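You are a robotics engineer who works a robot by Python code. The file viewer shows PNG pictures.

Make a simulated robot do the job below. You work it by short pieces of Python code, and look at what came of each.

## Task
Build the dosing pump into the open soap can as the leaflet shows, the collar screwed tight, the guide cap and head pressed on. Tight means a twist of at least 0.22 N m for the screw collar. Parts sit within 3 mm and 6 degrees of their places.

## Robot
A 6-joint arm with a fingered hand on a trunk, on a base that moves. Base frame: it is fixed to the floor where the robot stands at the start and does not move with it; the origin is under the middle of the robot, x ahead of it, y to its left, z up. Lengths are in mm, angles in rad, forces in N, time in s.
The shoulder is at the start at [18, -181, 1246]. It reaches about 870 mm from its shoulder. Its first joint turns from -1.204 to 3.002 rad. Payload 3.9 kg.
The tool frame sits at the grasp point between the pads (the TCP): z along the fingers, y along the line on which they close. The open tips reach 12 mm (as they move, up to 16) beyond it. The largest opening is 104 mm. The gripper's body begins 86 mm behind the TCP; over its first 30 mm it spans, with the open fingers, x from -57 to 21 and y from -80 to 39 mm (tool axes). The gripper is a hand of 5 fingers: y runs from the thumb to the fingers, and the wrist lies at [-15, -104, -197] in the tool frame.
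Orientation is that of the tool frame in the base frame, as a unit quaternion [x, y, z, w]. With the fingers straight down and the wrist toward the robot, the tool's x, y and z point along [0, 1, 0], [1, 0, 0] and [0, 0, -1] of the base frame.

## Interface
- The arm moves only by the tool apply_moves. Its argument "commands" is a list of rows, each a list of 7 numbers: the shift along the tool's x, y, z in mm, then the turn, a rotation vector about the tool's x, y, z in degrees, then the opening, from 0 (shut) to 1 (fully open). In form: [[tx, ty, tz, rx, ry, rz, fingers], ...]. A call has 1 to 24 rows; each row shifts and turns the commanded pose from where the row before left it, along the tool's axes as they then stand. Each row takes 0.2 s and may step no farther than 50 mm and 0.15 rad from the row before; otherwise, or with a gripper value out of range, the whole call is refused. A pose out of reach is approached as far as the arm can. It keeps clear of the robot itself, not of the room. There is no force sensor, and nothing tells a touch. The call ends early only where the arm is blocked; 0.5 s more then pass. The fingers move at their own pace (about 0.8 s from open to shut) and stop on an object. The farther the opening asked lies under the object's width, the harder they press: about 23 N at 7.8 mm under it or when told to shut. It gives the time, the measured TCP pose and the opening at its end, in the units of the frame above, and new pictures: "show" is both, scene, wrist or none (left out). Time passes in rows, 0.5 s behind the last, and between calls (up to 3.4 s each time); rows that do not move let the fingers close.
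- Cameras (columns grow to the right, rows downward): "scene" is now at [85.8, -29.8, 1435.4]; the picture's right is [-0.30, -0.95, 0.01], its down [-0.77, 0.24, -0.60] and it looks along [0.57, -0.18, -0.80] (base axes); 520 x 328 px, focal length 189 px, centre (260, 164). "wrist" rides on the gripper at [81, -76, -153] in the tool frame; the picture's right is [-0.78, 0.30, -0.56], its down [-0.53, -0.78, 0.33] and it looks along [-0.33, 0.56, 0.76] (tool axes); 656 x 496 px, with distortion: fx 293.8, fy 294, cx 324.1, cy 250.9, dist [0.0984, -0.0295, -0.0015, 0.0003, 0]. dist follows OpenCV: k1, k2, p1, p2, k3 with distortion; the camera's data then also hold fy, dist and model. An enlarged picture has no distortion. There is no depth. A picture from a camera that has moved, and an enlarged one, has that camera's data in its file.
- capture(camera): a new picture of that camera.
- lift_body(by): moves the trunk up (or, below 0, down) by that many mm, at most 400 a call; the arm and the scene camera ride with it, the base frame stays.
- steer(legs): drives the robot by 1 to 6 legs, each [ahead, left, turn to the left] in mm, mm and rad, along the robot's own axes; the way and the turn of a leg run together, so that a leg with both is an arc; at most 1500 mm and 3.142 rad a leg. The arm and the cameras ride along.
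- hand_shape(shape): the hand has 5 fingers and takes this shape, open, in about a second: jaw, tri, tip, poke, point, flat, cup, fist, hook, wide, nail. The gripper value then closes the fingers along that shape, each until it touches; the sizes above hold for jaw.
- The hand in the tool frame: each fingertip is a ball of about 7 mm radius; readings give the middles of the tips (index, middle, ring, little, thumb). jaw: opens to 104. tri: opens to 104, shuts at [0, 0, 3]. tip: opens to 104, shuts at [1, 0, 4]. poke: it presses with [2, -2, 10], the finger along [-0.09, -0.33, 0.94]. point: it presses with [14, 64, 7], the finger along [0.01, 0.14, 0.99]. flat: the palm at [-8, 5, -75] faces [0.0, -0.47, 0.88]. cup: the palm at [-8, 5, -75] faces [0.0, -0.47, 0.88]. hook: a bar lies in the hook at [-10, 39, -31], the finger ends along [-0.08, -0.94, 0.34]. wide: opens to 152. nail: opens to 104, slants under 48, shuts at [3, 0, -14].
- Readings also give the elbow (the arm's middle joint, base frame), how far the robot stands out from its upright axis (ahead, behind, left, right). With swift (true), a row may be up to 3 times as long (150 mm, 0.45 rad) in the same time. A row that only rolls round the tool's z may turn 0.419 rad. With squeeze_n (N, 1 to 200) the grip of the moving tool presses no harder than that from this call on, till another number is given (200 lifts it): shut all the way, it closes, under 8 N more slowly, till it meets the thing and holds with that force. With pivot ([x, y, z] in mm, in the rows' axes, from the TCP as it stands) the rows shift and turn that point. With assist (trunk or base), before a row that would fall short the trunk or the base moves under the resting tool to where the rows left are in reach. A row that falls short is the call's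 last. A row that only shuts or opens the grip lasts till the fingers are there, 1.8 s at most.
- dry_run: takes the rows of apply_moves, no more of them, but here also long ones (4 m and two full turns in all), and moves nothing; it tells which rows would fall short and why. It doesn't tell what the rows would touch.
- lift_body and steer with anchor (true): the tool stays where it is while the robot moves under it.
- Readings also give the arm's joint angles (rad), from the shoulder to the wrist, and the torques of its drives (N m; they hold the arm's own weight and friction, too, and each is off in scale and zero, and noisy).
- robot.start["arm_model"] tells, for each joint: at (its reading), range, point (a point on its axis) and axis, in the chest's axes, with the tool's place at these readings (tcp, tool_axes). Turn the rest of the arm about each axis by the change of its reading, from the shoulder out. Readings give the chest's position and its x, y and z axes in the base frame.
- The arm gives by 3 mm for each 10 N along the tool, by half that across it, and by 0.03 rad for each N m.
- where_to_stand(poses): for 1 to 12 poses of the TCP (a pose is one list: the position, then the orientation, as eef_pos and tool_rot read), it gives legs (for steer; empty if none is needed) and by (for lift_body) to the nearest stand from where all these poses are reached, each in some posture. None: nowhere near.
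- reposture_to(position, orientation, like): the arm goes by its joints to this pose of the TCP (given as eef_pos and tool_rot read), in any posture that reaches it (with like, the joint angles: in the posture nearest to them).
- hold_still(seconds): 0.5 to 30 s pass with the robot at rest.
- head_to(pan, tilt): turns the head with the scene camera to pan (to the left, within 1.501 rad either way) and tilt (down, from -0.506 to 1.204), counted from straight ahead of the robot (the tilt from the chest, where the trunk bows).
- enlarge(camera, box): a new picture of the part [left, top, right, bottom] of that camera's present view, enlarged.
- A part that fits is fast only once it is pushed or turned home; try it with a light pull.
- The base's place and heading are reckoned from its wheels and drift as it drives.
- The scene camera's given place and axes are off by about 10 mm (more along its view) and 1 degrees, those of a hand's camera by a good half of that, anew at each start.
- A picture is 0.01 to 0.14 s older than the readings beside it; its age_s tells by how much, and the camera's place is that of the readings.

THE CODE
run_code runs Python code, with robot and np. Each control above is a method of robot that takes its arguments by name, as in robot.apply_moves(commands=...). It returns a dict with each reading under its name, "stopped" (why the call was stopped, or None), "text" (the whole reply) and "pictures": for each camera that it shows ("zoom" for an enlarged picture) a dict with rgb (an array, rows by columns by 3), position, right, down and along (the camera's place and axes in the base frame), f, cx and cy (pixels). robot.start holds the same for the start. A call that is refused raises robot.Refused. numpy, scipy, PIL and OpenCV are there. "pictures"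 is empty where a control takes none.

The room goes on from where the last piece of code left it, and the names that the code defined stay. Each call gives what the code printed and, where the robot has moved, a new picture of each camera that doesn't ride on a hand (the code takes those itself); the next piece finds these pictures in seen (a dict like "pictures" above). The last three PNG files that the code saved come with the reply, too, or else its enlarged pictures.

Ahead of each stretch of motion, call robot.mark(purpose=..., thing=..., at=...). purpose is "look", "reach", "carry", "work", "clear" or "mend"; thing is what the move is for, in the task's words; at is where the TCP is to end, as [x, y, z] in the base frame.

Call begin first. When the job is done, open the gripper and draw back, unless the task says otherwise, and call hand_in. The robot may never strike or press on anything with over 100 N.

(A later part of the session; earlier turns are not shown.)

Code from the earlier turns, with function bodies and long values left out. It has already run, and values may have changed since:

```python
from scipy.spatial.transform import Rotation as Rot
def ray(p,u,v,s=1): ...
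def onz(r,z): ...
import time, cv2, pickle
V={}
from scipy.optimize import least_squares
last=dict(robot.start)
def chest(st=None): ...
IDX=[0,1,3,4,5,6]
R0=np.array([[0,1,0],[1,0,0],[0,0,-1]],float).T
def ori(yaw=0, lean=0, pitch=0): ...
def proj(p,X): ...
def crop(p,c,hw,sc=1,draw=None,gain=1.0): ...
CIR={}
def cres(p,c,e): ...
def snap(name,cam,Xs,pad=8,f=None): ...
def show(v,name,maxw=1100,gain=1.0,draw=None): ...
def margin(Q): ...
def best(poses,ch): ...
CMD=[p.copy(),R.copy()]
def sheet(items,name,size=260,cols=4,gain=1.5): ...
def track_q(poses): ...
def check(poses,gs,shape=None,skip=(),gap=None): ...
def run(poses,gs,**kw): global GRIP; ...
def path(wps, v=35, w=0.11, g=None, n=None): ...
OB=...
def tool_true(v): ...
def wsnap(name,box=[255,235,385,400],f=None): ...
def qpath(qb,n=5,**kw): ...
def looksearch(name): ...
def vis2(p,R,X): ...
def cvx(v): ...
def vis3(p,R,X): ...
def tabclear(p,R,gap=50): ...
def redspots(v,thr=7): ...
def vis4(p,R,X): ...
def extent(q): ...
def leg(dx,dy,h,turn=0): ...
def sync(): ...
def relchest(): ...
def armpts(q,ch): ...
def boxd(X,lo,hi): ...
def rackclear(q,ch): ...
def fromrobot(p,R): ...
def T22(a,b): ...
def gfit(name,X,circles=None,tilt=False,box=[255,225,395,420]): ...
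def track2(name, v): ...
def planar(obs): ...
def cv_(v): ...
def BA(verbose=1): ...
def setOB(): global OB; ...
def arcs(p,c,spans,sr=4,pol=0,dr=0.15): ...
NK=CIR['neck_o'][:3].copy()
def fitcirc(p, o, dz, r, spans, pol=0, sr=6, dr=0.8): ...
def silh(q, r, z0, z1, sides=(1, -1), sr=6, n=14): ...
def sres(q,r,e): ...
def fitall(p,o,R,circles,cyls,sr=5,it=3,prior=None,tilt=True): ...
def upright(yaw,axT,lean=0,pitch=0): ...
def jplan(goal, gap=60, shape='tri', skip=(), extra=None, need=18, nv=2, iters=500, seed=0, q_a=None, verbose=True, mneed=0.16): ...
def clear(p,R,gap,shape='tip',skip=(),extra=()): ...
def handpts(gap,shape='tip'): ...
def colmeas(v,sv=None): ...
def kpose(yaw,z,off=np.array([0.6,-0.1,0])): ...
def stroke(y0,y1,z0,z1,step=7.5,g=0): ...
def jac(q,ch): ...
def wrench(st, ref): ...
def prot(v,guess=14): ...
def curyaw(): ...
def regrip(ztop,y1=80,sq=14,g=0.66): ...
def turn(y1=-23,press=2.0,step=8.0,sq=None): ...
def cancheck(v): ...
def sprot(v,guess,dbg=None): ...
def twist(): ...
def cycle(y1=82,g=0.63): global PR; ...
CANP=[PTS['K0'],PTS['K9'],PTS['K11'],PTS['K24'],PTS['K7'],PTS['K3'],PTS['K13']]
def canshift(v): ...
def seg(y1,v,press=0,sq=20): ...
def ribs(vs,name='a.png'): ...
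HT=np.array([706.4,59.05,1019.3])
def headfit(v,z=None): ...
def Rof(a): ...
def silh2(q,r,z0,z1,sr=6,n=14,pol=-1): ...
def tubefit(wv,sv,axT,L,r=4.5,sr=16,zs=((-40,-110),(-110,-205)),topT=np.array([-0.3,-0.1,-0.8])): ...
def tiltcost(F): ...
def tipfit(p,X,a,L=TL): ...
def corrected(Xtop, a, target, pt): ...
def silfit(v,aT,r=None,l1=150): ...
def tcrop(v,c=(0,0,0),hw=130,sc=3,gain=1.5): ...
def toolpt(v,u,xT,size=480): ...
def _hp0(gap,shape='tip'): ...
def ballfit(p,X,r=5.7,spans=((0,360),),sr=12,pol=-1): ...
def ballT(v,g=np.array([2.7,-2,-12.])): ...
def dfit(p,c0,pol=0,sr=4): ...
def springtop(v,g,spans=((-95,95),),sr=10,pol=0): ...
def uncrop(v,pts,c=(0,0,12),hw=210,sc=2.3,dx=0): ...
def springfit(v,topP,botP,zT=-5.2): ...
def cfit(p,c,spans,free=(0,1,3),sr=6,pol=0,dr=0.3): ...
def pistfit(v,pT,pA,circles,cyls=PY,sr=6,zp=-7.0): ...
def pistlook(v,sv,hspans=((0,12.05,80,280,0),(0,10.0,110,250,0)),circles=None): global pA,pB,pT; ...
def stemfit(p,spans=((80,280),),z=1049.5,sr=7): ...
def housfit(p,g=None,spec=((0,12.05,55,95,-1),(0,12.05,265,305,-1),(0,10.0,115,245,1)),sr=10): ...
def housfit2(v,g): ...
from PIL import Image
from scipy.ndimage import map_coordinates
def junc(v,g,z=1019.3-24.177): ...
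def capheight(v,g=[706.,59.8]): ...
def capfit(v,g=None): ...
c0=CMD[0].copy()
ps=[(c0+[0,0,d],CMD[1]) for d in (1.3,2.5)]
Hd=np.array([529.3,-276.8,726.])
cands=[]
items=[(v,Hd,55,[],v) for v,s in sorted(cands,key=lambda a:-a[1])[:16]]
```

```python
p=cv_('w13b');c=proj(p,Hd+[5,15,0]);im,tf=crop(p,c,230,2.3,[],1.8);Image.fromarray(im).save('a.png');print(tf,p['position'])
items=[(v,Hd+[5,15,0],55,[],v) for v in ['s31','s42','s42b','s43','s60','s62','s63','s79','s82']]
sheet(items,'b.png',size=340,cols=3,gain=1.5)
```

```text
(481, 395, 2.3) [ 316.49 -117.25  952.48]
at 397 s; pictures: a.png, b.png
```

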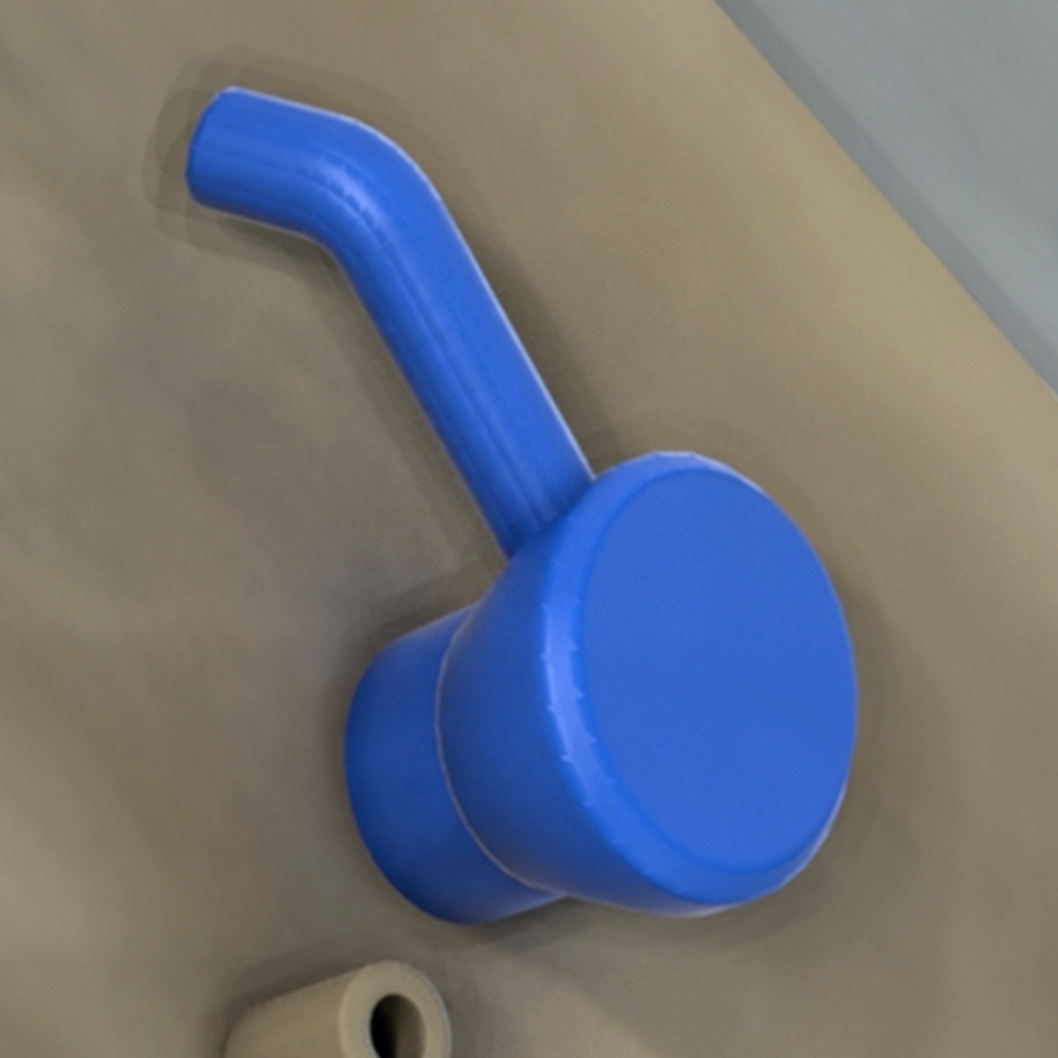

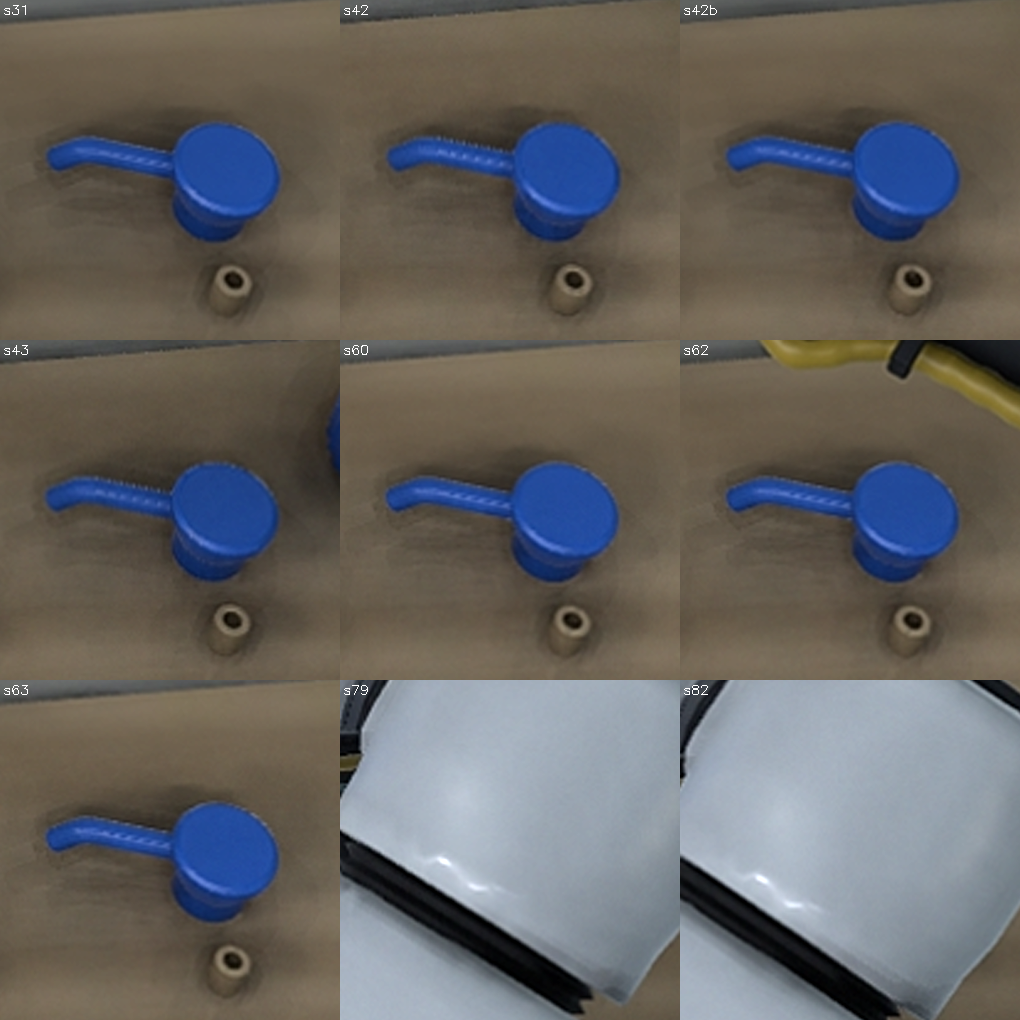

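```python
p=cv_('w13b')
def px(pts,tf): return np.array(pts,float)/tf[2]+[tf[0],tf[1]]
bot=px([(385,650),(360,685),(346,740),(350,800),(375,862),(410,902),(450,922),(490,921)],tf)
step=px([(460,628),(442,665),(437,710),(445,775),(470,835),(505,872),(540,890)],tf)
top=px([(583,680),(600,765),(640,825),(690,860),(745,871),(790,858),(585,600),(610,530),(650,485),(700,472)],tf)
def f(x):
    return np.r_[cres(p,np.r_[x[0],x[1],707.4,x[2]],bot),cres(p,np.r_[x[0],x[1],x[3],x[4]],step),cres(p,np.r_[x[0],x[1],x[5],x[6]],top)]
s=least_squares(f,[529,-277,12,719,13,735,15]);print(s.x,np.sqrt(np.mean(s.fun**2)));hx=s.x
# silhouette-based model fit with blue masks
def bluemask(p):
    r=p['rgb'].astype(np.float32);return (r[...,2]-r[...,0])/(r[...,2]+r[...,0]+10)
def spoutline(v,o,az0=70,zs=725):
    p=cv_(v);B=cv2.GaussianBlur(bluemask(p),(0,0),0.6);out=[]
    d=np.array([np.cos(np.radians(az0)),np.sin(np.radians(az0)),0])
    a=proj(p,np.r_[o[:2],zs]+d*22);b=proj(p,np.r_[o[:2],zs]+d*42);t=(b-a)/np.linalg.norm(b-a);n=np.array([-t[1],t[0]]);sc=p['f']/((np.r_[o[:2],zs]-p['position'])@p['along'])
    for k in np.linspace(0.1,0.9,9):
        c=a+(b-a)*k;ss=np.arange(-11,11,0.05)*sc;uv=c+np.outer(ss,n);g=map_coordinates(B,[uv[:,1],uv[:,0]],order=1)
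        th=(g.max()+np.median(np.r_[g[:20],g[-20:]]))/2;i=np.where(g>th)[0]
        if g.max()<0.3 or i[0]==0 or i[-1]==len(g)-1: continue
        out.append((c+n*(ss[i[0]]+ss[i[-1]])/2,(ss[i[-1]]-ss[i[0]])/sc))
    return p,np.array([o_[0] for o_ in out]),np.mean([o_[1] for o_ in out]) if out else 0
SP={}
for v in ['w13b','w13','w0','w1','s0','s2','s13','s31','s42b','s60','s62']:
    SP[v]=spoutline(v,hx);print(v,len(SP[v][1]),'width %.1f'%SP[v][2])
    p_,uv,_=SP[v]
    if len(uv)>3:
        for zs in (724,727):
            X=np.array([onz(ray(p_,u),zs) for u in uv]);d=X[-1]-X[0];c=X.mean(0)-np.r_[hx[:2],0]
            A=np.linalg.svd(X-X.mean(0))[2][0];A*=np.sign(A@d)
            print('   z',zs,'dir %.1f'%np.degrees(np.arctan2(A[1],A[0])),'az of mid %.1f'%np.degrees(np.arctan2(c[1],c[0])))
```

```text
[ 528.96 -276.72   11.75  717.65   11.92  735.1    14.83] 0.8739901240289228
w13b 9 width 8.8
Traceback (most recent call last):
  File "code244", line 28, in <module>
    X=np.array([onz(ray(p_,u),zs) for u in uv]);d=X[-1]-X[0];c=X.mean(0)-np.r_[hx[:2],0]
                    ~~~^^^^^^
TypeError: ray() missing 1 required positional argument: 'v'
at 397 s; pictures: none, as the robot has not moved
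```

```python
for v in ['w13b','w13','w0','w1','s0','s2','s13','s31','s42b','s60','s62']:
    SP[v]=spoutline(v,hx);p_,uv,wd=SP[v];s_='%s n%d w%.1f'%(v,len(uv),wd)
    if len(uv)>3:
        for zs in (723,725,727):
            X=np.array([onz(ray(p_,*u),zs) for u in uv]);d=X[-1]-X[0];c=X.mean(0)-np.r_[hx[:2],0]
            A=np.linalg.svd(X-X.mean(0))[2][0];A*=np.sign(A@d)
            s_+=' | z%d dir %.1f az %.1f'%(zs,np.degrees(np.arctan2(A[1],A[0])),np.degrees(np.arctan2(c[1],c[0])))
    print(s_)
```

```text
w13b n9 w8.8 | z723 dir 71.3 az 60.0 | z725 dir 71.3 az 64.2 | z727 dir 71.3 az 68.3
w13 n9 w9.0 | z723 dir 71.9 az 60.1 | z725 dir 71.9 az 64.2 | z727 dir 71.9 az 68.3
w0 n9 w8.4 | z723 dir 71.1 az 66.5 | z725 dir 71.1 az 68.1 | z727 dir 71.1 az 69.8
w1 n9 w8.6 | z723 dir 71.3 az 67.0 | z725 dir 71.3 az 68.5 | z727 dir 71.3 az 69.9
s0 n9 w8.1 | z723 dir 71.3 az 64.0 | z725 dir 71.3 az 66.5 | z727 dir 71.3 az 69.1
s2 n9 w8.2 | z723 dir 71.0 az 64.8 | z725 dir 71.0 az 67.0 | z727 dir 71.0 az 69.2
s13 n9 w8.2 | z723 dir 71.8 az 65.0 | z725 dir 71.8 az 67.2 | z727 dir 71.8 az 69.4
s31 n9 w8.2 | z723 dir 71.6 az 64.5 | z725 dir 71.6 az 66.8 | z727 dir 71.6 az 69.1
s42b n9 w8.2 | z723 dir 71.4 az 63.4 | z725 dir 71.4 az 65.7 | z727 dir 71.4 az 68.0
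s60 n9 w8.3 | z723 dir 71.6 az 63.4 | z725 dir 71.6 az 65.7 | z727 dir 71.6 az 68.0
s62 n9 w8.2 | z723 dir 71.5 az 63.4 | z725 dir 71.5 az 65.8 | z727 dir 71.5 az 68.1
at 397 s; pictures: none, as the robot has not moved
```

```python
def rectify(v,O,ux,uy,W,H,sc):
    p=cv_(v);xs,ys=np.meshgrid(np.arange(int(W*sc))/sc,np.arange(int(H*sc))/sc)
    X=np.array(O)+xs[...,None]*np.array(ux)+ys[...,None]*np.array(uy);uv=proj(p,X.reshape(-1,3)).reshape(*xs.shape,2).astype(np.float32)
    return cv2.remap(p['rgb'],uv[...,0],uv[...,1],cv2.INTER_CUBIC)
up=np.array([0.487,0,0.874]);O=np.array([657,-130,701])+up*310
C4=[O,O+[0,-460,0],O-up*320,O+[0,-460,0]-up*320]
res=[]
for v in V:
    try:
        p=cv_(v);u=proj(p,np.array(C4));h,w=p['rgb'].shape[:2];z=(O-p['position'])@p['along']
        cc=proj(p,O+[0,-350,0]-up*230)
        if z>0 and 0<cc[0]<w and 0<cc[1]<h: res.append((v,round(p['f']/z,1)))
    except Exception: pass
print(res)
snap('s111','scene',C4,4)
im=rectify('s111',O,[0,-1,0],-up,460,320,2.4);Image.fromarray(np.clip(im*1.4,0,255).astype(np.uint8)).save('a.png')
```

```text
[('s0', np.float64(1.4)), ('w0', np.float64(2.3)), ('s0b', np.float64(0.6)), ('s1', np.float64(1.3)), ('w1', np.float64(2.1)), ('s2', np.float64(1.3)), ('w2', np.float64(2.0)), ('s8b', np.float64(1.3)), ('w9', np.float64(1.6)), ('s9', np.float64(1.3)), ('s9b', np.float64(0.6)), ('w10', np.float64(2.0)), ('s10', np.float64(1.3)), ('s12', np.float64(0.7)), ('w13', np.float64(5.9)), ('s13', np.float64(1.3)), ('w13b', np.float64(17.5)), ('w15', np.float64(1.9)), ('w15c', np.float64(5.7)), ('s19', np.float64(0.6)), ('s20', np.float64(0.5)), ('s22', np.float64(0.6)), ('s30', np.float64(1.3)), ('w30', np.float64(2.2)), ('s31', np.float64(1.3))]
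at 397 s; pictures: a.png
```

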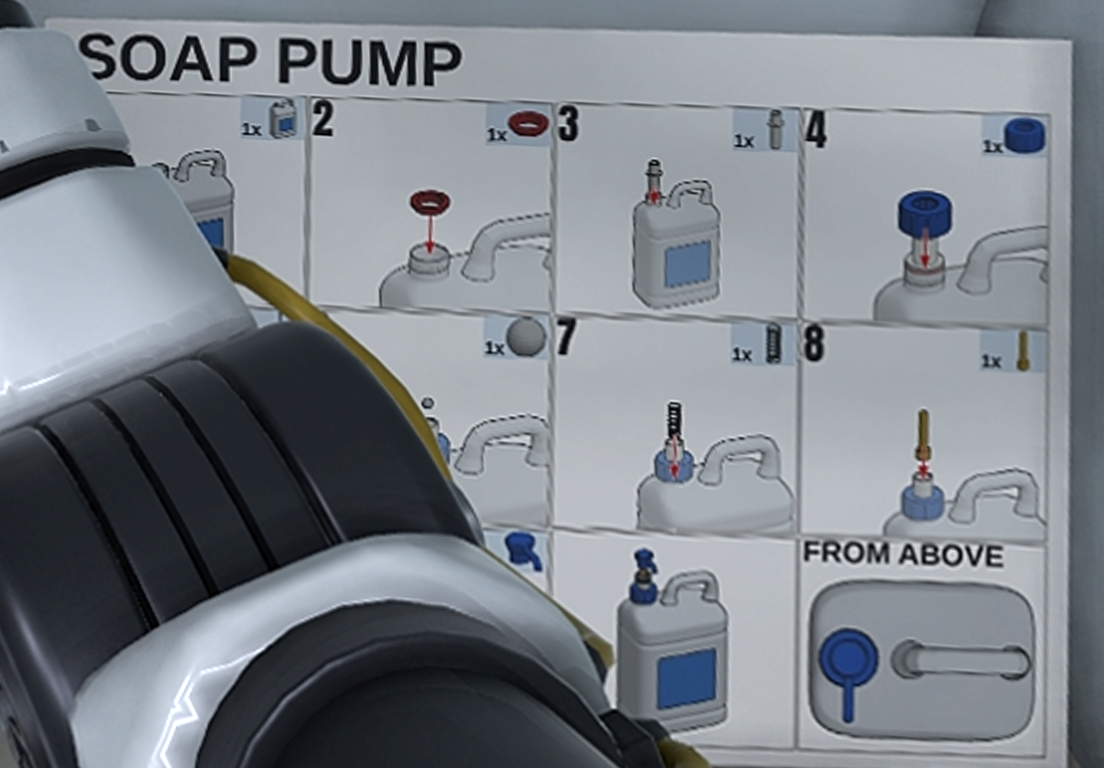

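```python
ims=[]
for v in ['w0','w1','w30']:
    im=rectify(v,O+[0,-20,0]-up*205,[0,-1,0],-up,440,115,2.8);ims.append(np.clip(im*1.3,0,255).astype(np.uint8))
Image.fromarray(np.vstack(ims)).save('a.png')
snap('s111b','scene',[NK+[0,0,90],[640,100,700],[640,-120,700],[707,-110,1010],[780,100,950]],6);show('s111b','b.png',gain=1.3)
print(NK,CANP)
```

```text
s111b scale 1
[707.11  59.1  986.06] [array([638.68, -23.96, 855.31]), array([638.91,  37.88, 849.62]), array([638.64,  29.04, 774.37]), array([639.54, -60.27, 868.37]), array([638.62,  -9.  , 810.68]), array([638.62,  21.63, 827.24]), array([638.86, -44.13, 849.55])]
at 397 s; pictures: a.png, b.png
```

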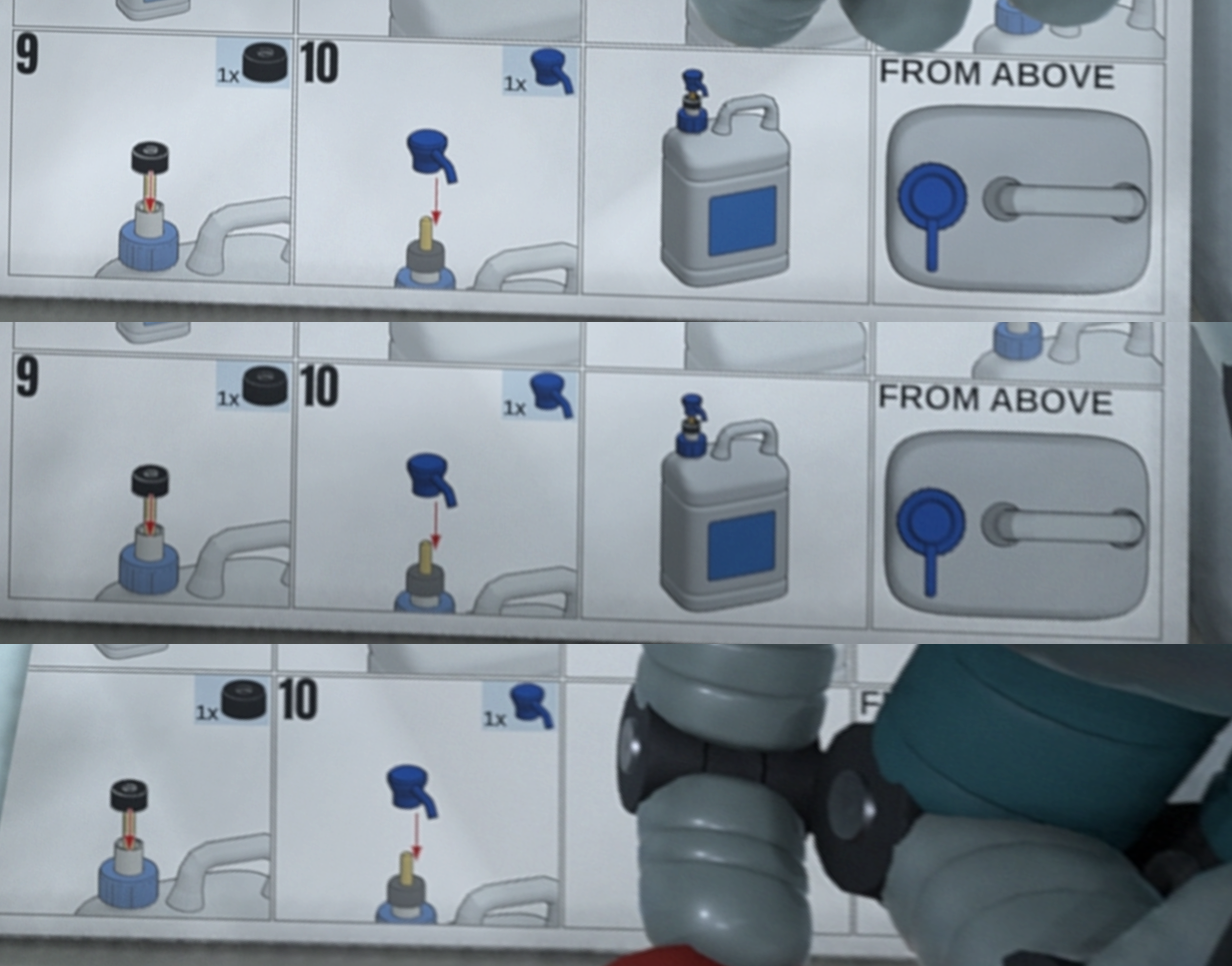

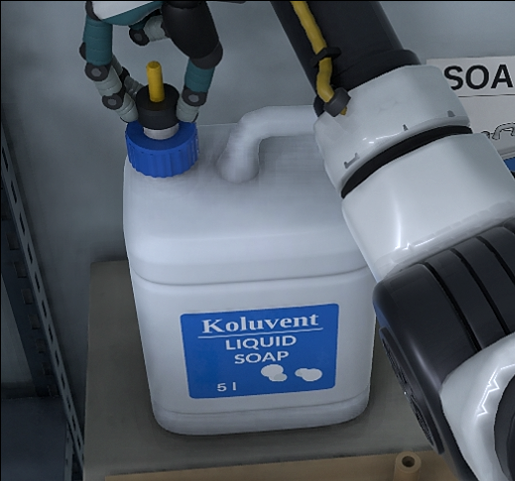

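```python
def labelyaw(v):
    p=cv_(v);B=cv2.GaussianBlur(bluemask(p),(0,0),0.7);out=[]
    for z0 in (868,775):
        us=[]
        for y in np.linspace(-50,35,18):
            zs=np.arange(z0-14,z0+14,0.1);uv=proj(p,np.c_[639+0*zs,y+0*zs,zs]);g=np.gradient(map_coordinates(B,[uv[:,1],uv[:,0]],order=1))
            k=np.argmin(g) if z0>800 else np.argmax(g)
            if abs(g[k])>0.004: us.append((uv[k],zs[k]))
        if len(us)<12: out.append(None);continue
        z=np.median([u[1] for u in us]);X=np.array([onz(ray(p,*u[0]),z) for u in us]);a=np.polyfit(X[:,1],X[:,0],1)
        r_=X[:,0]-np.polyval(a,X[:,1]);k=np.abs(r_)<1.5*np.std(r_)+0.2;a=np.polyfit(X[k,1],X[k,0],1)
        out.append((round(z,1),round(-np.degrees(np.arctan(a[0])),2),round(float(np.std(r_[k])),2)))
    return out
for v in ['s31','s42b','s60','s62','s111b','s56b','s0','s2','s13']:
    try: print(v,labelyaw(v))
    except Exception as ex: print(v,ex)
HD=np.array([hx[0],hx[1],735.1])
ch=chest(last)
for y0 in (-30,-35,-40,-45,-50):
    P=[(np.r_[HD[:2],z],ori(y0)) for z in (800,760,731.5)]+[(np.r_[HT[:2],z],ori(y0+108.6)) for z in (1100,1070,1040)]
    m,Q=best(P,ch);print(y0,m.round(2),Q[2][IDX].round(2),Q[4][IDX].round(2),[tuple(np.round(clear(P[2][0],P[2][1],g_,'tri',('head',))[0],1).reshape(1)) for g_ in (60,50,34)],clear(P[2][0],P[2][1],50,'tri',('head',))[1],clear(P[5][0],P[5][1],50,'tri',('hous',)))
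```

```text
s31 [None, None]
s42b [(np.float64(872.0), np.float64(0.04), 0.27), (np.float64(763.1), np.float64(0.22), 1.91)]
s60 [(np.float64(871.8), np.float64(0.51), 0.25), (np.float64(762.6), np.float64(0.39), 1.14)]
s62 [(np.float64(871.8), np.float64(0.55), 1.22), (np.float64(762.6), np.float64(0.08), 1.16)]
s111b [(np.float64(871.5), np.float64(0.32), 0.25), (np.float64(762.5), np.float64(0.03), 0.89)]
s56b [(np.float64(871.7), np.float64(0.27), 0.25), (np.float64(762.2), np.float64(0.35), 0.21)]
s0 [(np.float64(870.6), np.float64(0.09), 0.23), (np.float64(761.0), np.float64(-1.81), 2.22)]
s2 [(np.float64(870.7), np.float64(0.06), 0.31), (np.float64(761.6), np.float64(0.2), 1.99)]
s13 [(np.float64(870.4), np.float64(-0.01), 0.25), (np.float64(761.6), np.float64(0.31), 1.99)]
-30 [0.68 0.57 0.51 0.28 0.34 0.39] [-0.29  0.55  1.31 -0.14 -0.78  1.39] [ 0.91  0.41  1.13  0.83 -1.67 -0.86] [(np.float64(2.9),), (np.float64(1.8),), (np.float64(2.9),)] post (np.float64(39.83834228037229), 'handle')
-35 [0.65 0.55 0.49 0.31 0.36 0.42] [-0.27  0.53  1.31 -0.16 -0.84  1.45] [ 0.87  0.42  1.19  0.8  -1.64 -0.76] [(np.float64(5.2),), (np.float64(3.9),), (np.float64(4.5),)] post (np.float64(40.618975782377504), 'handle')
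-40 [0.63 0.53 0.48 0.33 0.39 0.45] [-0.25  0.52  1.3  -0.18 -0.9   1.51] [ 0.84  0.41  1.25  0.77 -1.62 -0.67] [(np.float64(7.8),), (np.float64(6.3),), (np.float64(6.2),)] post (np.float64(41.64411743419203), 'handle')
-45 [0.61 0.52 0.46 0.35 0.41 0.47] [-0.22  0.5   1.28 -0.19 -0.96  1.57] [ 0.81  0.41  1.3   0.72 -1.59 -0.57] [(np.float64(10.4),), (np.float64(8.7),), (np.float64(8.1),)] post (np.float64(42.893944235852864), 'handle')
-50 [0.59 0.5  0.45 0.37 0.43 0.49] [-0.19  0.49  1.27 -0.2  -1.02  1.63] [ 0.78  0.4   1.34  0.67 -1.58 -0.48] [(np.float64(12.7),), (np.float64(11.2),), (np.float64(10.0),)] post (np.float64(44.34585758750051), 'handle')
at 397 s; pictures: none, as the robot has not moved
```

```python
OB['hous']=OB['hous']+[(706.4,59.05,16.1,1023.)]
HELD=np.zeros((0,4))
Y0=-42.
c0=CMD[0].copy();R_=CMD[1].copy()
upP=(c0+[0,0,72],R_)
ps0=[(c0+[0,0,d],R_) for d in (10,30,50,72)]
Qs,e_=track_q(ps0)
goal=(np.r_[HD[:2],790.]+[1.0,0.5,-2.5],ori(Y0))
wps=jplan(goal,gap=58,shape='tri',need=25,nv=2,iters=700,q_a=Qs[-1],seed=1)
for w in wps: print(w[0].round(0),np.degrees(Rot.from_matrix(w[1]@R0.T).as_rotvec()).round(0))
ps,gs=path([(c0+[0,0,35],R_),upP]+wps,v=38,w=0.12,g=0.56)
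check(ps[3:],gs[3:],'tri',gap=58) if False else None
Q,e=track_q(ps);print(len(ps),e.max(),margin(Q).min(),np.abs(np.diff(Q,axis=0)).max())
print([ (round(clear(p_,R__,58,'tri')[0]),clear(p_,R__,58,'tri')[1]) for p_,R__ in ps])
print(check(ps,gs,'tri',gap=58))
```

```text
len 529 ang 115 clear 27.6 margin 0.36 extra 0.0 elbow ymin -306
[ 710.    5. 1086.] [ 4.  6. 47.]
[ 710.  -41. 1073.] [ 7.  8. 25.]
[ 706.  -85. 1040.] [9. 8. 4.]
[ 692. -130.  985.] [  8.   7. -13.]
[ 664. -176.  924.] [  5.   5. -25.]
[ 626. -215.  871.] [  3.   2. -33.]
[ 581. -247.  825.] [  1.   1. -38.]
[ 530. -276.  788.] [  0.   0. -42.]
24 4.3964376952271926e-13 0.33864801985189885 0.12622910913711272
[(14, 'hous'), (24, 'hous'), (42, 'hous'), (37, 'hous'), (29, 'hous'), (30, 'hous'), (38, 'hous'), (49, 'hous'), (63, 'hous'), (60, 'handle'), (52, 'handle'), (41, 'handle'), (31, 'handle'), (26, 'handle'), (33, 'can'), (39, 'can'), (58, 'can'), (62, 'leaflet'), (63, 'can'), (56, 'can'), (65, 'can'), (65, 'head'), (52, 'head'), (46, 'head')]
rows 24 maxstep 39.9 mm 0.121 rad ikerr 0.0 margin 0.34 dq 0.13 clear 14.4 hous @0 qend [-0.34  0.63  1.54 -0.07 -1.09  1.55]
dry: every row is in reach
True
at 397 s; pictures: scene
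```

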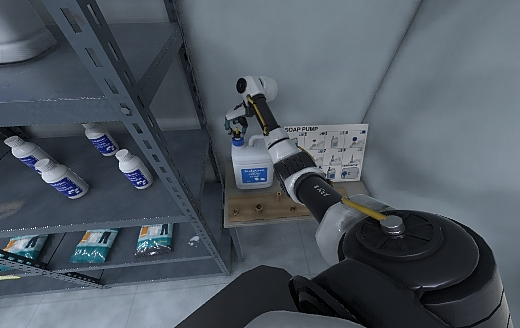

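```python
wps=jplan(goal,gap=58,shape='tri',need=36,nv=2,iters=700,q_a=Qs[-1],seed=1)
ps,gs=path([(c0+[0,0,35],R_),upP]+wps,v=41,w=0.125,g=0.56)
print([round(clear(p_,R__,58,'tri')[0]) for p_,R__ in ps])
ok=check(ps,gs,'tri',gap=58)
if ok and len(ps)<=24:
    robot.mark(purpose='clear',thing='guide cap',at=list(c0+[0,0,72]))
    run([(c0,R_)],[0.56])
    robot.mark(purpose='reach',thing='head',at=list(np.r_[HD[:2],731.]))
    run(ps,gs)
    p=wsnap('w112',[170,200,390,420]);show('w112','a.png',gain=1.5)
    snap('s112','scene',[NK+[0,0,90],NK+[-40,40,-20],NK+[40,-40,-20],NK+[40,40,80]],6);show('s112','b.png',gain=1.3)
```

```text
len 539 ang 113 clear 36.2 margin 0.36 extra 0.0 elbow ymin -306
[15, 25, 42, 38, 38, 43, 52, 63, 60, 50, 41, 37, 36, 41, 45, 58, 63, 59, 52, 63, 66, 52, 46]
rows 23 maxstep 42.1 mm 0.124 rad ikerr 0.0 margin 0.34 dq 0.15 clear 14.7 hous @0 qend [-0.34  0.63  1.54 -0.07 -1.09  1.55]
dry: every row is in reach
t 398.6 tcp [ 705.    58.1 1022.6] err [-1.21 -0.47  2.89] roterr [-0.04  0.07 -0.04] gap 59.3 tips [9.2, 36.2, 3.7] [-8.9, 37.0, 3.8] [1.1, -38.3, 2.8] 
  q [0.799, 0.398, 0.0, 1.178, 0.771, -1.541, -0.738] tq [16.93, 6.19, -0.19, 8.18, -0.08, 0.86, -0.13] chest [-14.5, 22.8, 1340.3]
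t 404.5 tcp [ 528.8 -275.9  790.7] err [-1.16  0.32  3.2 ] roterr [-0.27 -0.24  0.05] gap 59.1 tips [9.2, 36.2, 3.7] [-8.9, 37.0, 3.8] [1.1, -38.3, 2.8] 
  q [-0.34, 0.627, 0.0, 1.564, -0.075, -1.119, 1.555] tq [3.61, 11.47, 0.0, 5.81, -0.89, -0.02, -0.16] chest [-16.9, 20.6, 1339.6]
w112 scale 0.843558282208589
s112 scale 1
at 405 s; pictures: scene, a.png, b.png
```

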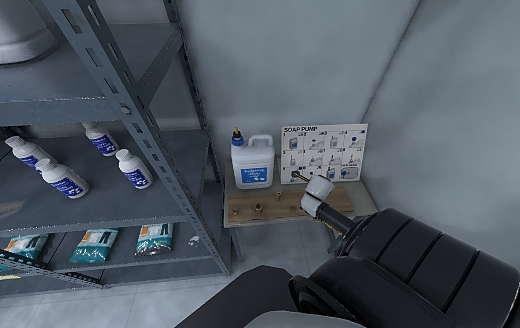

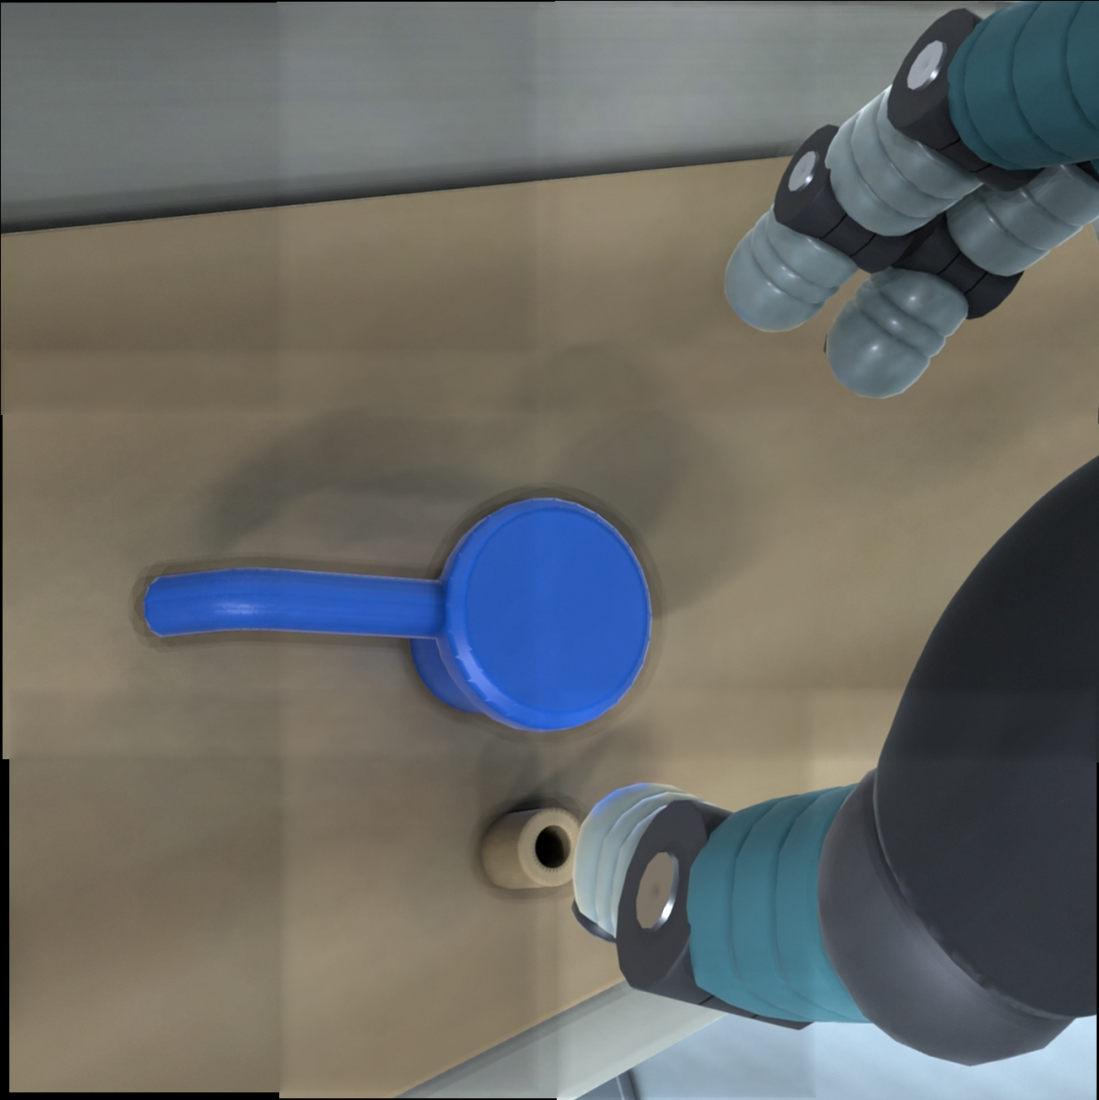

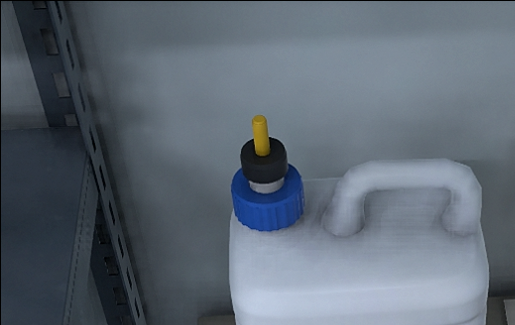

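```python
p=cv_('w112');pt,Rt=tool_true('w112');print('tool',pt)
c1,e1=cfit(p,np.r_[HD[:2],735.1,14.85],[(0,360)],free=(0,1,3),sr=5)
c2,e2=cfit(p,np.r_[c1[:2],733.1,16.9],[(170,240),(285,350)],free=(2,3),sr=4)
c3,e3=cfit(p,np.r_[c1[:2],707.4,11.8],[(100,165)],free=(2,),sr=6)
_,uv,wd=spoutline('w112',c1,71.4,728.7)
X=np.array([onz(ray(p,*u),728.7) for u in uv]);A=np.linalg.svd(X-X.mean(0))[2][0];A*=np.sign(A[1]);cc=X.mean(0)-np.r_[c1[:2],0]
print('dir %.1f az %.1f w %.1f'%(np.degrees(np.arctan2(A[1],A[0])),np.degrees(np.arctan2(cc[1],cc[0])),wd))
im=crop(p,proj(p,HD+[5,15,-5]),330,1.6,[(e1,(255,0,0)),(e2,(0,255,0)),(e3,(255,255,0)),(uv,(255,0,255))],1.5)[0];Image.fromarray(im).save('a.png')
print('head in tool',Rt.T@(c1[:3]-pt))
cp,ep=cfit(p,[496.2,-272.3,722,5.2],[(0,200)],free=(0,1,3),sr=6)
```

```text
tool [ 528.71 -275.44  791.37]
[ 530.   -277.27  735.1    15.4 ] rms 0.47 46
[ 530.   -277.27  732.69   16.42] rms 1.11 55
[ 530.   -277.27  705.61   11.8 ] rms 0.60 11
dir 71.2 az 70.2 w 8.7
head in tool [-0.42  1.92 56.28]
[ 497.1  -273.71  722.      4.49] rms 0.52 14
at 405 s; pictures: a.png
```

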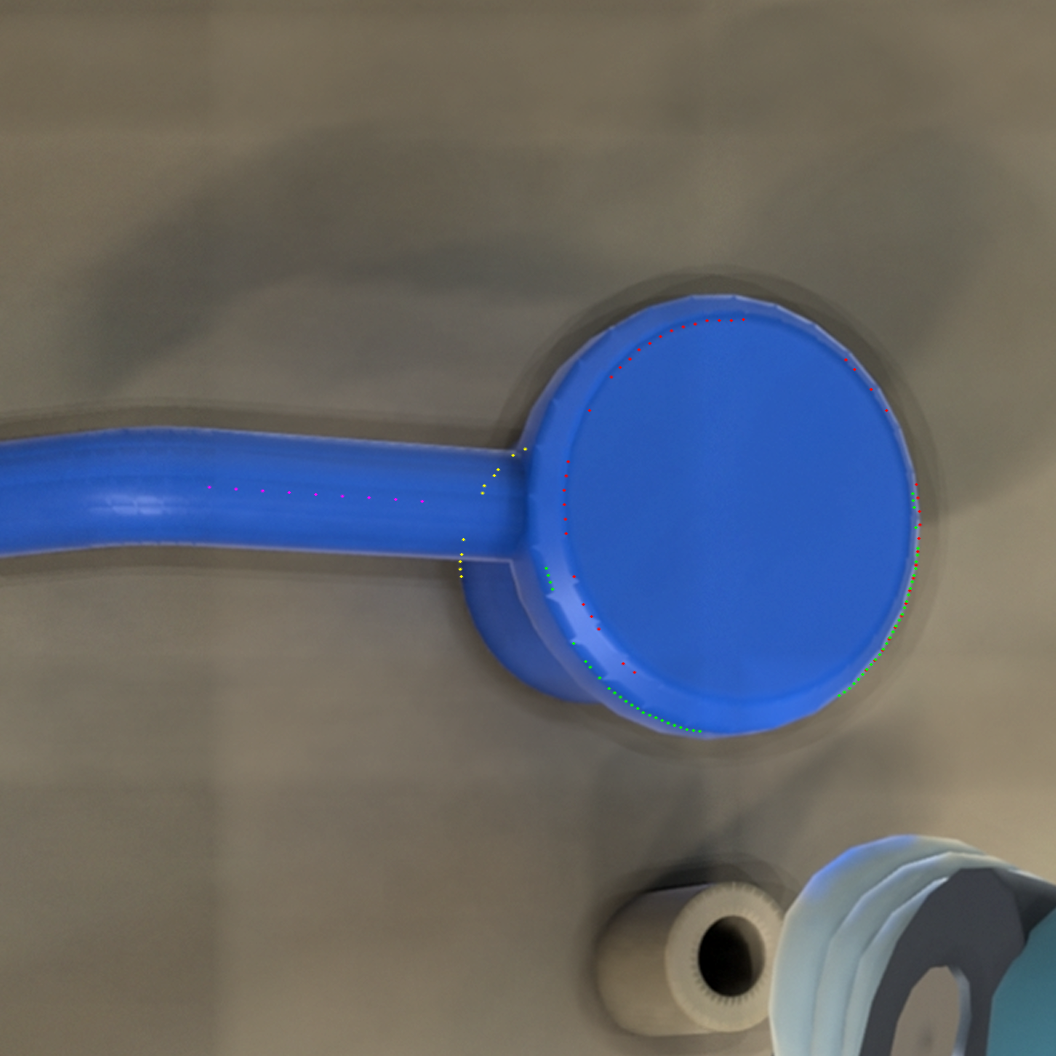

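```python
def segd(P,a,b):
    a=np.array(a,float);b=np.array(b,float);t=np.clip(((P-a)@(b-a))/((b-a)@(b-a)),0,1);return np.linalg.norm(P-a-t[...,None]*(b-a),axis=-1)
HM0=np.array([15.,17.,2.,17.5,12.,27.7,11.8,6.4,4.2,46.,58.,18.])
def headsdf(X,M):
    rt,rr,zr,zc,rc,zb,rf,zs,rs,l1,l2,ze=M
    r=np.hypot(X[...,0],X[...,1]);d=-X[...,2]
    def hp(a,b):
        n=np.array([b[1]-a[1],-(b[0]-a[0])]);n/=np.linalg.norm(n);return (r-a[0])*n[0]+(d-a[1])*n[1]
    body=np.maximum.reduce([-d,hp((rt,0),(rr,zr)),hp((rr,zr),(rc,zc)),d-zc])
    foot=np.maximum.reduce([r-rf,d-zb,zc-2-d])
    sp=segd(X,[0,0,-zs],[l1,0,-zs])-rs
    return np.minimum(np.minimum(body,foot),sp)
def outline(p,o,R,rad=46,thr=None):
    B=cv2.GaussianBlur(bluemask(p),(0,0),0.5);u=proj(p,o+R@[0,0,-8.]);th=thr or 0.14
    m=(B>th).astype(np.uint8);n,l=cv2.connectedComponents(m);k=l[int(u[1]),int(u[0])]
    c=max(cv2.findContours((l==k).astype(np.uint8),cv2.RETR_EXTERNAL,cv2.CHAIN_APPROX_NONE)[0],key=len)[:,0].astype(float)
    from scipy.ndimage import gaussian_filter1d
    cs=gaussian_filter1d(c,3,axis=0,mode='wrap');t=np.gradient(cs,axis=0);t/=np.linalg.norm(t,axis=1)[:,None]+1e-9;nn=np.c_[-t[:,1],t[:,0]]
    st=max(1,len(c)//260);cs,nn=cs[::st],nn[::st];ss=np.arange(-4,4.01,0.1);Bl=p['rgb'].astype(np.float32);Bl=Bl[...,2]-Bl[...,0];out=[]
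    for a,n_ in zip(cs,nn):
        uv=a+np.outer(ss,n_);g=map_coordinates(Bl,[uv[:,1],uv[:,0]],order=1);mid=(g[:5].mean()+g[-5:].mean())/2;i=np.where(np.diff(np.sign(g-mid))!=0)[0]
        if len(i): out.append(uv[i[np.argmin(np.abs(i-40))]])
    return np.array(out)
def raydist(p,e,o,R,M,full=False):
    d=p['along']+np.outer((e[:,0]-p['cx'])/p['f'],p['right'])+np.outer((e[:,1]-p['cy'])/p['f'],p['down']);d/=np.linalg.norm(d,axis=1)[:,None]
    c=R.T@(p['position']-o);d=d@R;t0=d@(np.array([10,0,-10.])-c)
    ts=t0[:,None]+np.arange(-40,40,1.0);S=headsdf(c+ts[...,None]*d[:,None],M);tb=ts[np.arange(len(e)),S.argmin(1)]
    for w in (1.0,0.1):
        ts=tb[:,None]+np.linspace(-w,w,21);S=headsdf(c+ts[...,None]*d[:,None],M);tb=ts[np.arange(len(e)),S.argmin(1)]
    return (S.min(1),c+tb[:,None]*d) if full else S.min(1)
Rz=lambda a:Rot.from_euler('z',a,degrees=True).as_matrix()
VS=['w112','w13b','w0','w1','w13','s60'];OL={}
for v in VS:
    p=cv_(v);e=outline(p,HD,Rz(71.4));r_,Xl=raydist(p,e,HD,Rz(71.4),HM0,True);k=(Xl[:,0]<40)&(np.abs(r_)<2.5);OL[v]=(p,e[k])
def f(x):
    M=HM0.copy();M[:9]=x[:9];out=[(x[:9]-HM0[:9])*0.1,[(x[5]-27.7)*1]]
    for i,v in enumerate(VS):
        p,e=OL[v];o=np.r_[x[10+2*i:12+2*i],707.4+M[5]];out.append(raydist(p,e,o,Rz(x[9]),M)*(1 if v in('w112','w13b') else 0.4))
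    return np.concatenate(out)
s=least_squares(f,np.r_[HM0[:9],71.4,np.tile(HD[:2],len(VS))],loss='soft_l1',f_scale=0.15,diff_step=None,x_scale=1.0)
HM=HM0.copy();HM[:9]=s.x[:9];print(HM.round(2),s.x[9],s.x[10:].reshape(-1,2).round(2),np.sqrt(np.mean(s.fun**2)))
p,e=OL['w112'];r_=raydist(p,e,np.r_[s.x[10:12],707.4+HM[5]],Rz(s.x[9]),HM);print(np.abs(r_).max(),r_.std())
im=crop(p,proj(p,HD+[5,15,-5]),330,1.6,[(e[np.abs(r_)<0.2],(0,255,0)),(e[np.abs(r_)>=0.2],(255,0,0))],1.5)[0];Image.fromarray(im).save('a.png')
```

```text
[15.32 17.08  2.13 17.54 12.13 27.65 11.77  6.47  3.97 46.   58.   18.  ] 71.27334805759395 [[ 530.85 -276.81]
 [ 528.98 -276.51]
 [ 529.17 -276.67]
 [ 529.2  -276.62]
 [ 528.99 -276.83]
 [ 529.85 -276.69]] 0.10862967188928999
0.8257092853902261 0.17425963037145767
at 405 s; pictures: a.png
```

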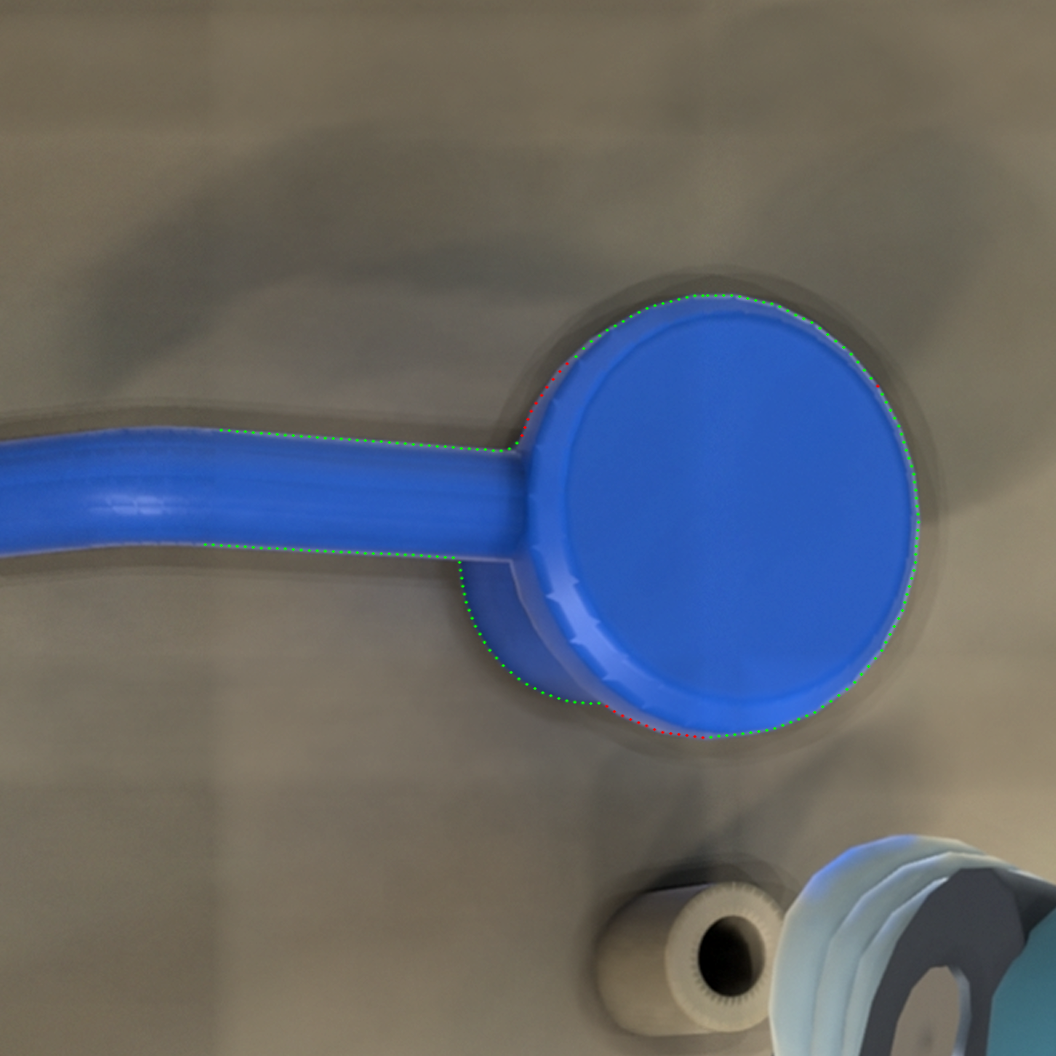

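```python
def headsdf(X,M):
    rt,rr,zr,zc,rc,zb,rf,zs,rs,rm,zm,l1=M
    r=np.hypot(X[...,0],X[...,1]);d=-X[...,2]
    def hp(a,b):
        n=np.array([b[1]-a[1],-(b[0]-a[0])]);n/=np.linalg.norm(n);return (r-a[0])*n[0]+(d-a[1])*n[1]
    body=np.maximum.reduce([-d,hp((rt,0),(rr,zr)),hp((rr,zr),(rm,zm)),hp((rm,zm),(rc,zc)),d-zc])
    foot=np.maximum.reduce([r-rf,d-zb,zc-2-d])
    sp=segd(X,[0,0,-zs],[l1,0,-zs])-rs
    return np.minimum(np.minimum(body,foot),sp)
HM0=np.array([15.,17.,2.,17.5,12.,27.7,11.8,6.4,4.0,16.8,5.,46.])
def f(x):
    M=HM0.copy();M[:11]=x[:11];out=[(x[:11]-HM0[:11])*0.05,[(x[5]-27.7)*1]]
    for i,v in enumerate(VS):
        p,e=OL[v];o=np.r_[x[12+2*i:14+2*i],707.4+M[5]];out.append(raydist(p,e,o,Rz(x[11]),M)*(1 if v in('w112','w13b') else 0.4))
    return np.concatenate(out)
s=least_squares(f,np.r_[HM0[:11],71.4,s.x[-12:]],loss='soft_l1',f_scale=0.15)
HM=HM0.copy();HM[:11]=s.x[:11];print(HM.round(2),s.x[11],s.x[12:].reshape(-1,2).round(2),np.sqrt(np.mean(s.fun**2)))
ims=[]
for i,v in enumerate(VS[:2]):
    p,e=OL[v];r_=raydist(p,e,np.r_[s.x[12+2*i:14+2*i],707.4+HM[5]],Rz(s.x[11]),HM);print(np.abs(r_).max(),r_.std())
    hw=300 if i==0 else 200
    ims.append(cv2.resize(crop(p,proj(p,HD+[3,10,-8]),hw,300/hw,[(e[np.abs(r_)<0.15],(0,255,0)),(e[np.abs(r_)>=0.15],(255,0,0))],1.5)[0],(600,600)))
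Image.fromarray(np.hstack(ims)).save('a.png')
pt,Rt=tool_true('w112');H112=np.r_[s.x[12:14],707.4+HM[5]];print(Rt.T@(H112-pt),H112-pt)
```

```text
[15.19 16.91  1.84 17.43 11.82 27.74 11.78  6.58  3.98 16.62  5.83 46.  ] 71.31226451294515 [[ 530.86 -276.82]
 [ 529.02 -276.5 ]
 [ 529.22 -276.72]
 [ 529.25 -276.69]
 [ 529.05 -276.82]
 [ 529.9  -276.68]] 0.07506915700419287
0.22904050629094275 0.04526855755537877
0.4897857780568885 0.07371535970757165
[ 0.49  2.27 56.25] [  2.15  -1.39 -56.23]
at 405 s; pictures: a.png
```

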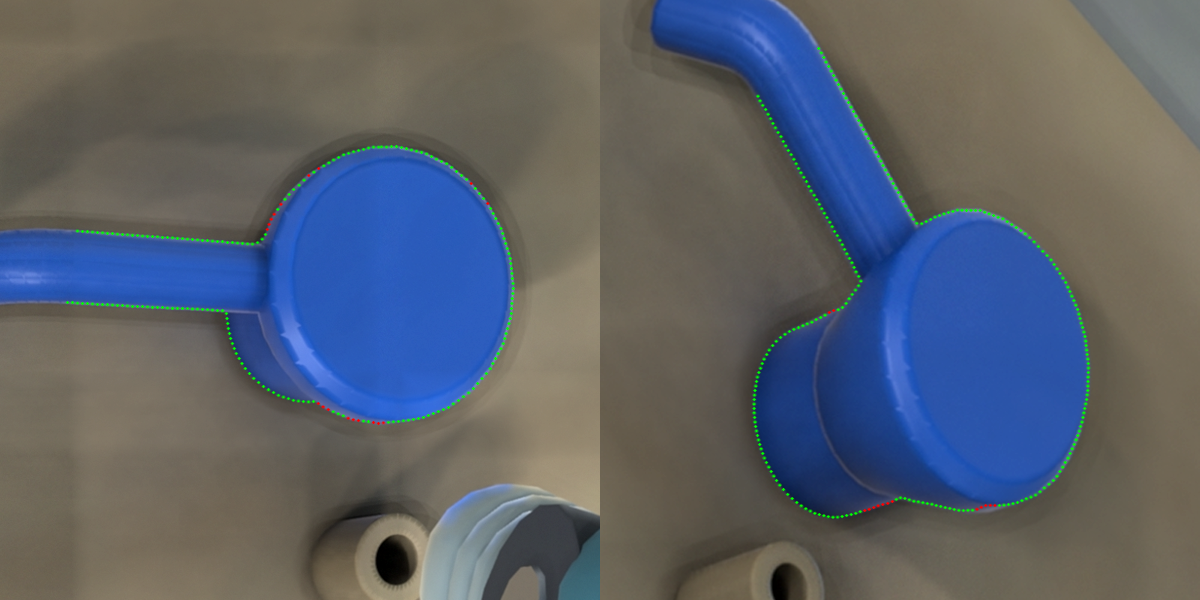

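```python
def headfit(v,o,R,free=(0,1),prior=None,maxres=2.5,thr=None,keep=None):
    p=cv_(v);e=outline(p,o,R,thr=thr);o=np.array(o,float);free=list(free)
    def pose(x):
        d=np.zeros(6);d[free]=x;return o+d[:3],Rot.from_rotvec(d[3:]/50).as_matrix()@R
    x=np.zeros(len(free))
    for lim in (maxres,0.8,0.3):
        r_,Xl=raydist(p,e,*pose(x),HM,True);k=(Xl[:,0]<40)&(np.abs(r_)<lim)
        if keep is not None: k&=keep(e)
        s=least_squares(lambda x:np.r_[raydist(p,e[k],*pose(x),HM),x*1e-3,prior(*pose(x)) if prior else []],x+1e-3,loss='soft_l1',f_scale=0.1);x=s.x
    oo,RR=pose(x);pt,Rt=tool_true(v)
    print(v,'head',oo,'az %.1f'%np.degrees(np.arctan2(RR[1,0],RR[0,0])),'axis',RR[:,2].round(3),'in tool',Rt.T@(oo-pt),'rms %.3f'%np.sqrt(np.mean(s.fun**2)),k.sum(),'/',len(e));return oo,RR,e[k]
hT=np.array([-0.3,1.0,-1.2])
pt,Rt=tool_true('w112');d=H112-(pt+Rt@hT);print(d)
tgt=CMD[0]+d+[0,0,12]
robot.mark(purpose='reach',thing='head',at=list(CMD[0]+d))
ps,gs=path([(tgt,CMD[1])],v=9,g=0.52)
if check(ps,gs,'tri',skip=('head',),gap=55):
    run(ps,gs)
    p=wsnap('w113',[170,215,390,410]);oo,RR,e=headfit('w113',H112,Rz(71.3),free=(0,1,5));headfit('w113',oo,RR,free=(0,1,2,5))
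    im=crop(p,proj(p,oo+[3,10,-8]),400,1.3,[(e,(0,255,0))],1.5)[0];Image.fromarray(im).save('a.png')
```

```text
[  1.61  -0.5  -57.44]
rows 8 maxstep 7.8 mm 0.000 rad ikerr 0.0 margin 0.49 dq 0.04 clear 15.2 post @7 qend [-0.24  0.53  1.33 -0.16 -0.97  1.52]
dry: every row is in reach
t 406.6 tcp [ 528.8 -276.9  746.1] err [-2.77 -0.18  4.04] roterr [-0.31 -0.14  0.05] gap 53.7 tips [8.9, 33.4, 3.6] [-9.0, 33.2, 3.9] [-0.1, -34.7, 3.4] 
  q [-0.258, 0.531, 0.0, 1.365, -0.164, -0.988, 1.532] tq [4.2, 11.4, -0.26, 5.96, -0.87, 0.19, -0.14] chest [-17.0, 20.7, 1339.6]
w113 head [ 530.83 -276.98  735.14] az 71.3 axis [0. 0. 1.] in tool [ 0.71  0.81 10.43] rms 0.065 202 / 276
w113 head [ 530.83 -277.07  734.99] az 71.3 axis [0. 0. 1.] in tool [ 0.64  0.87 10.58] rms 0.070 204 / 276
at 407 s; pictures: scene, a.png
```

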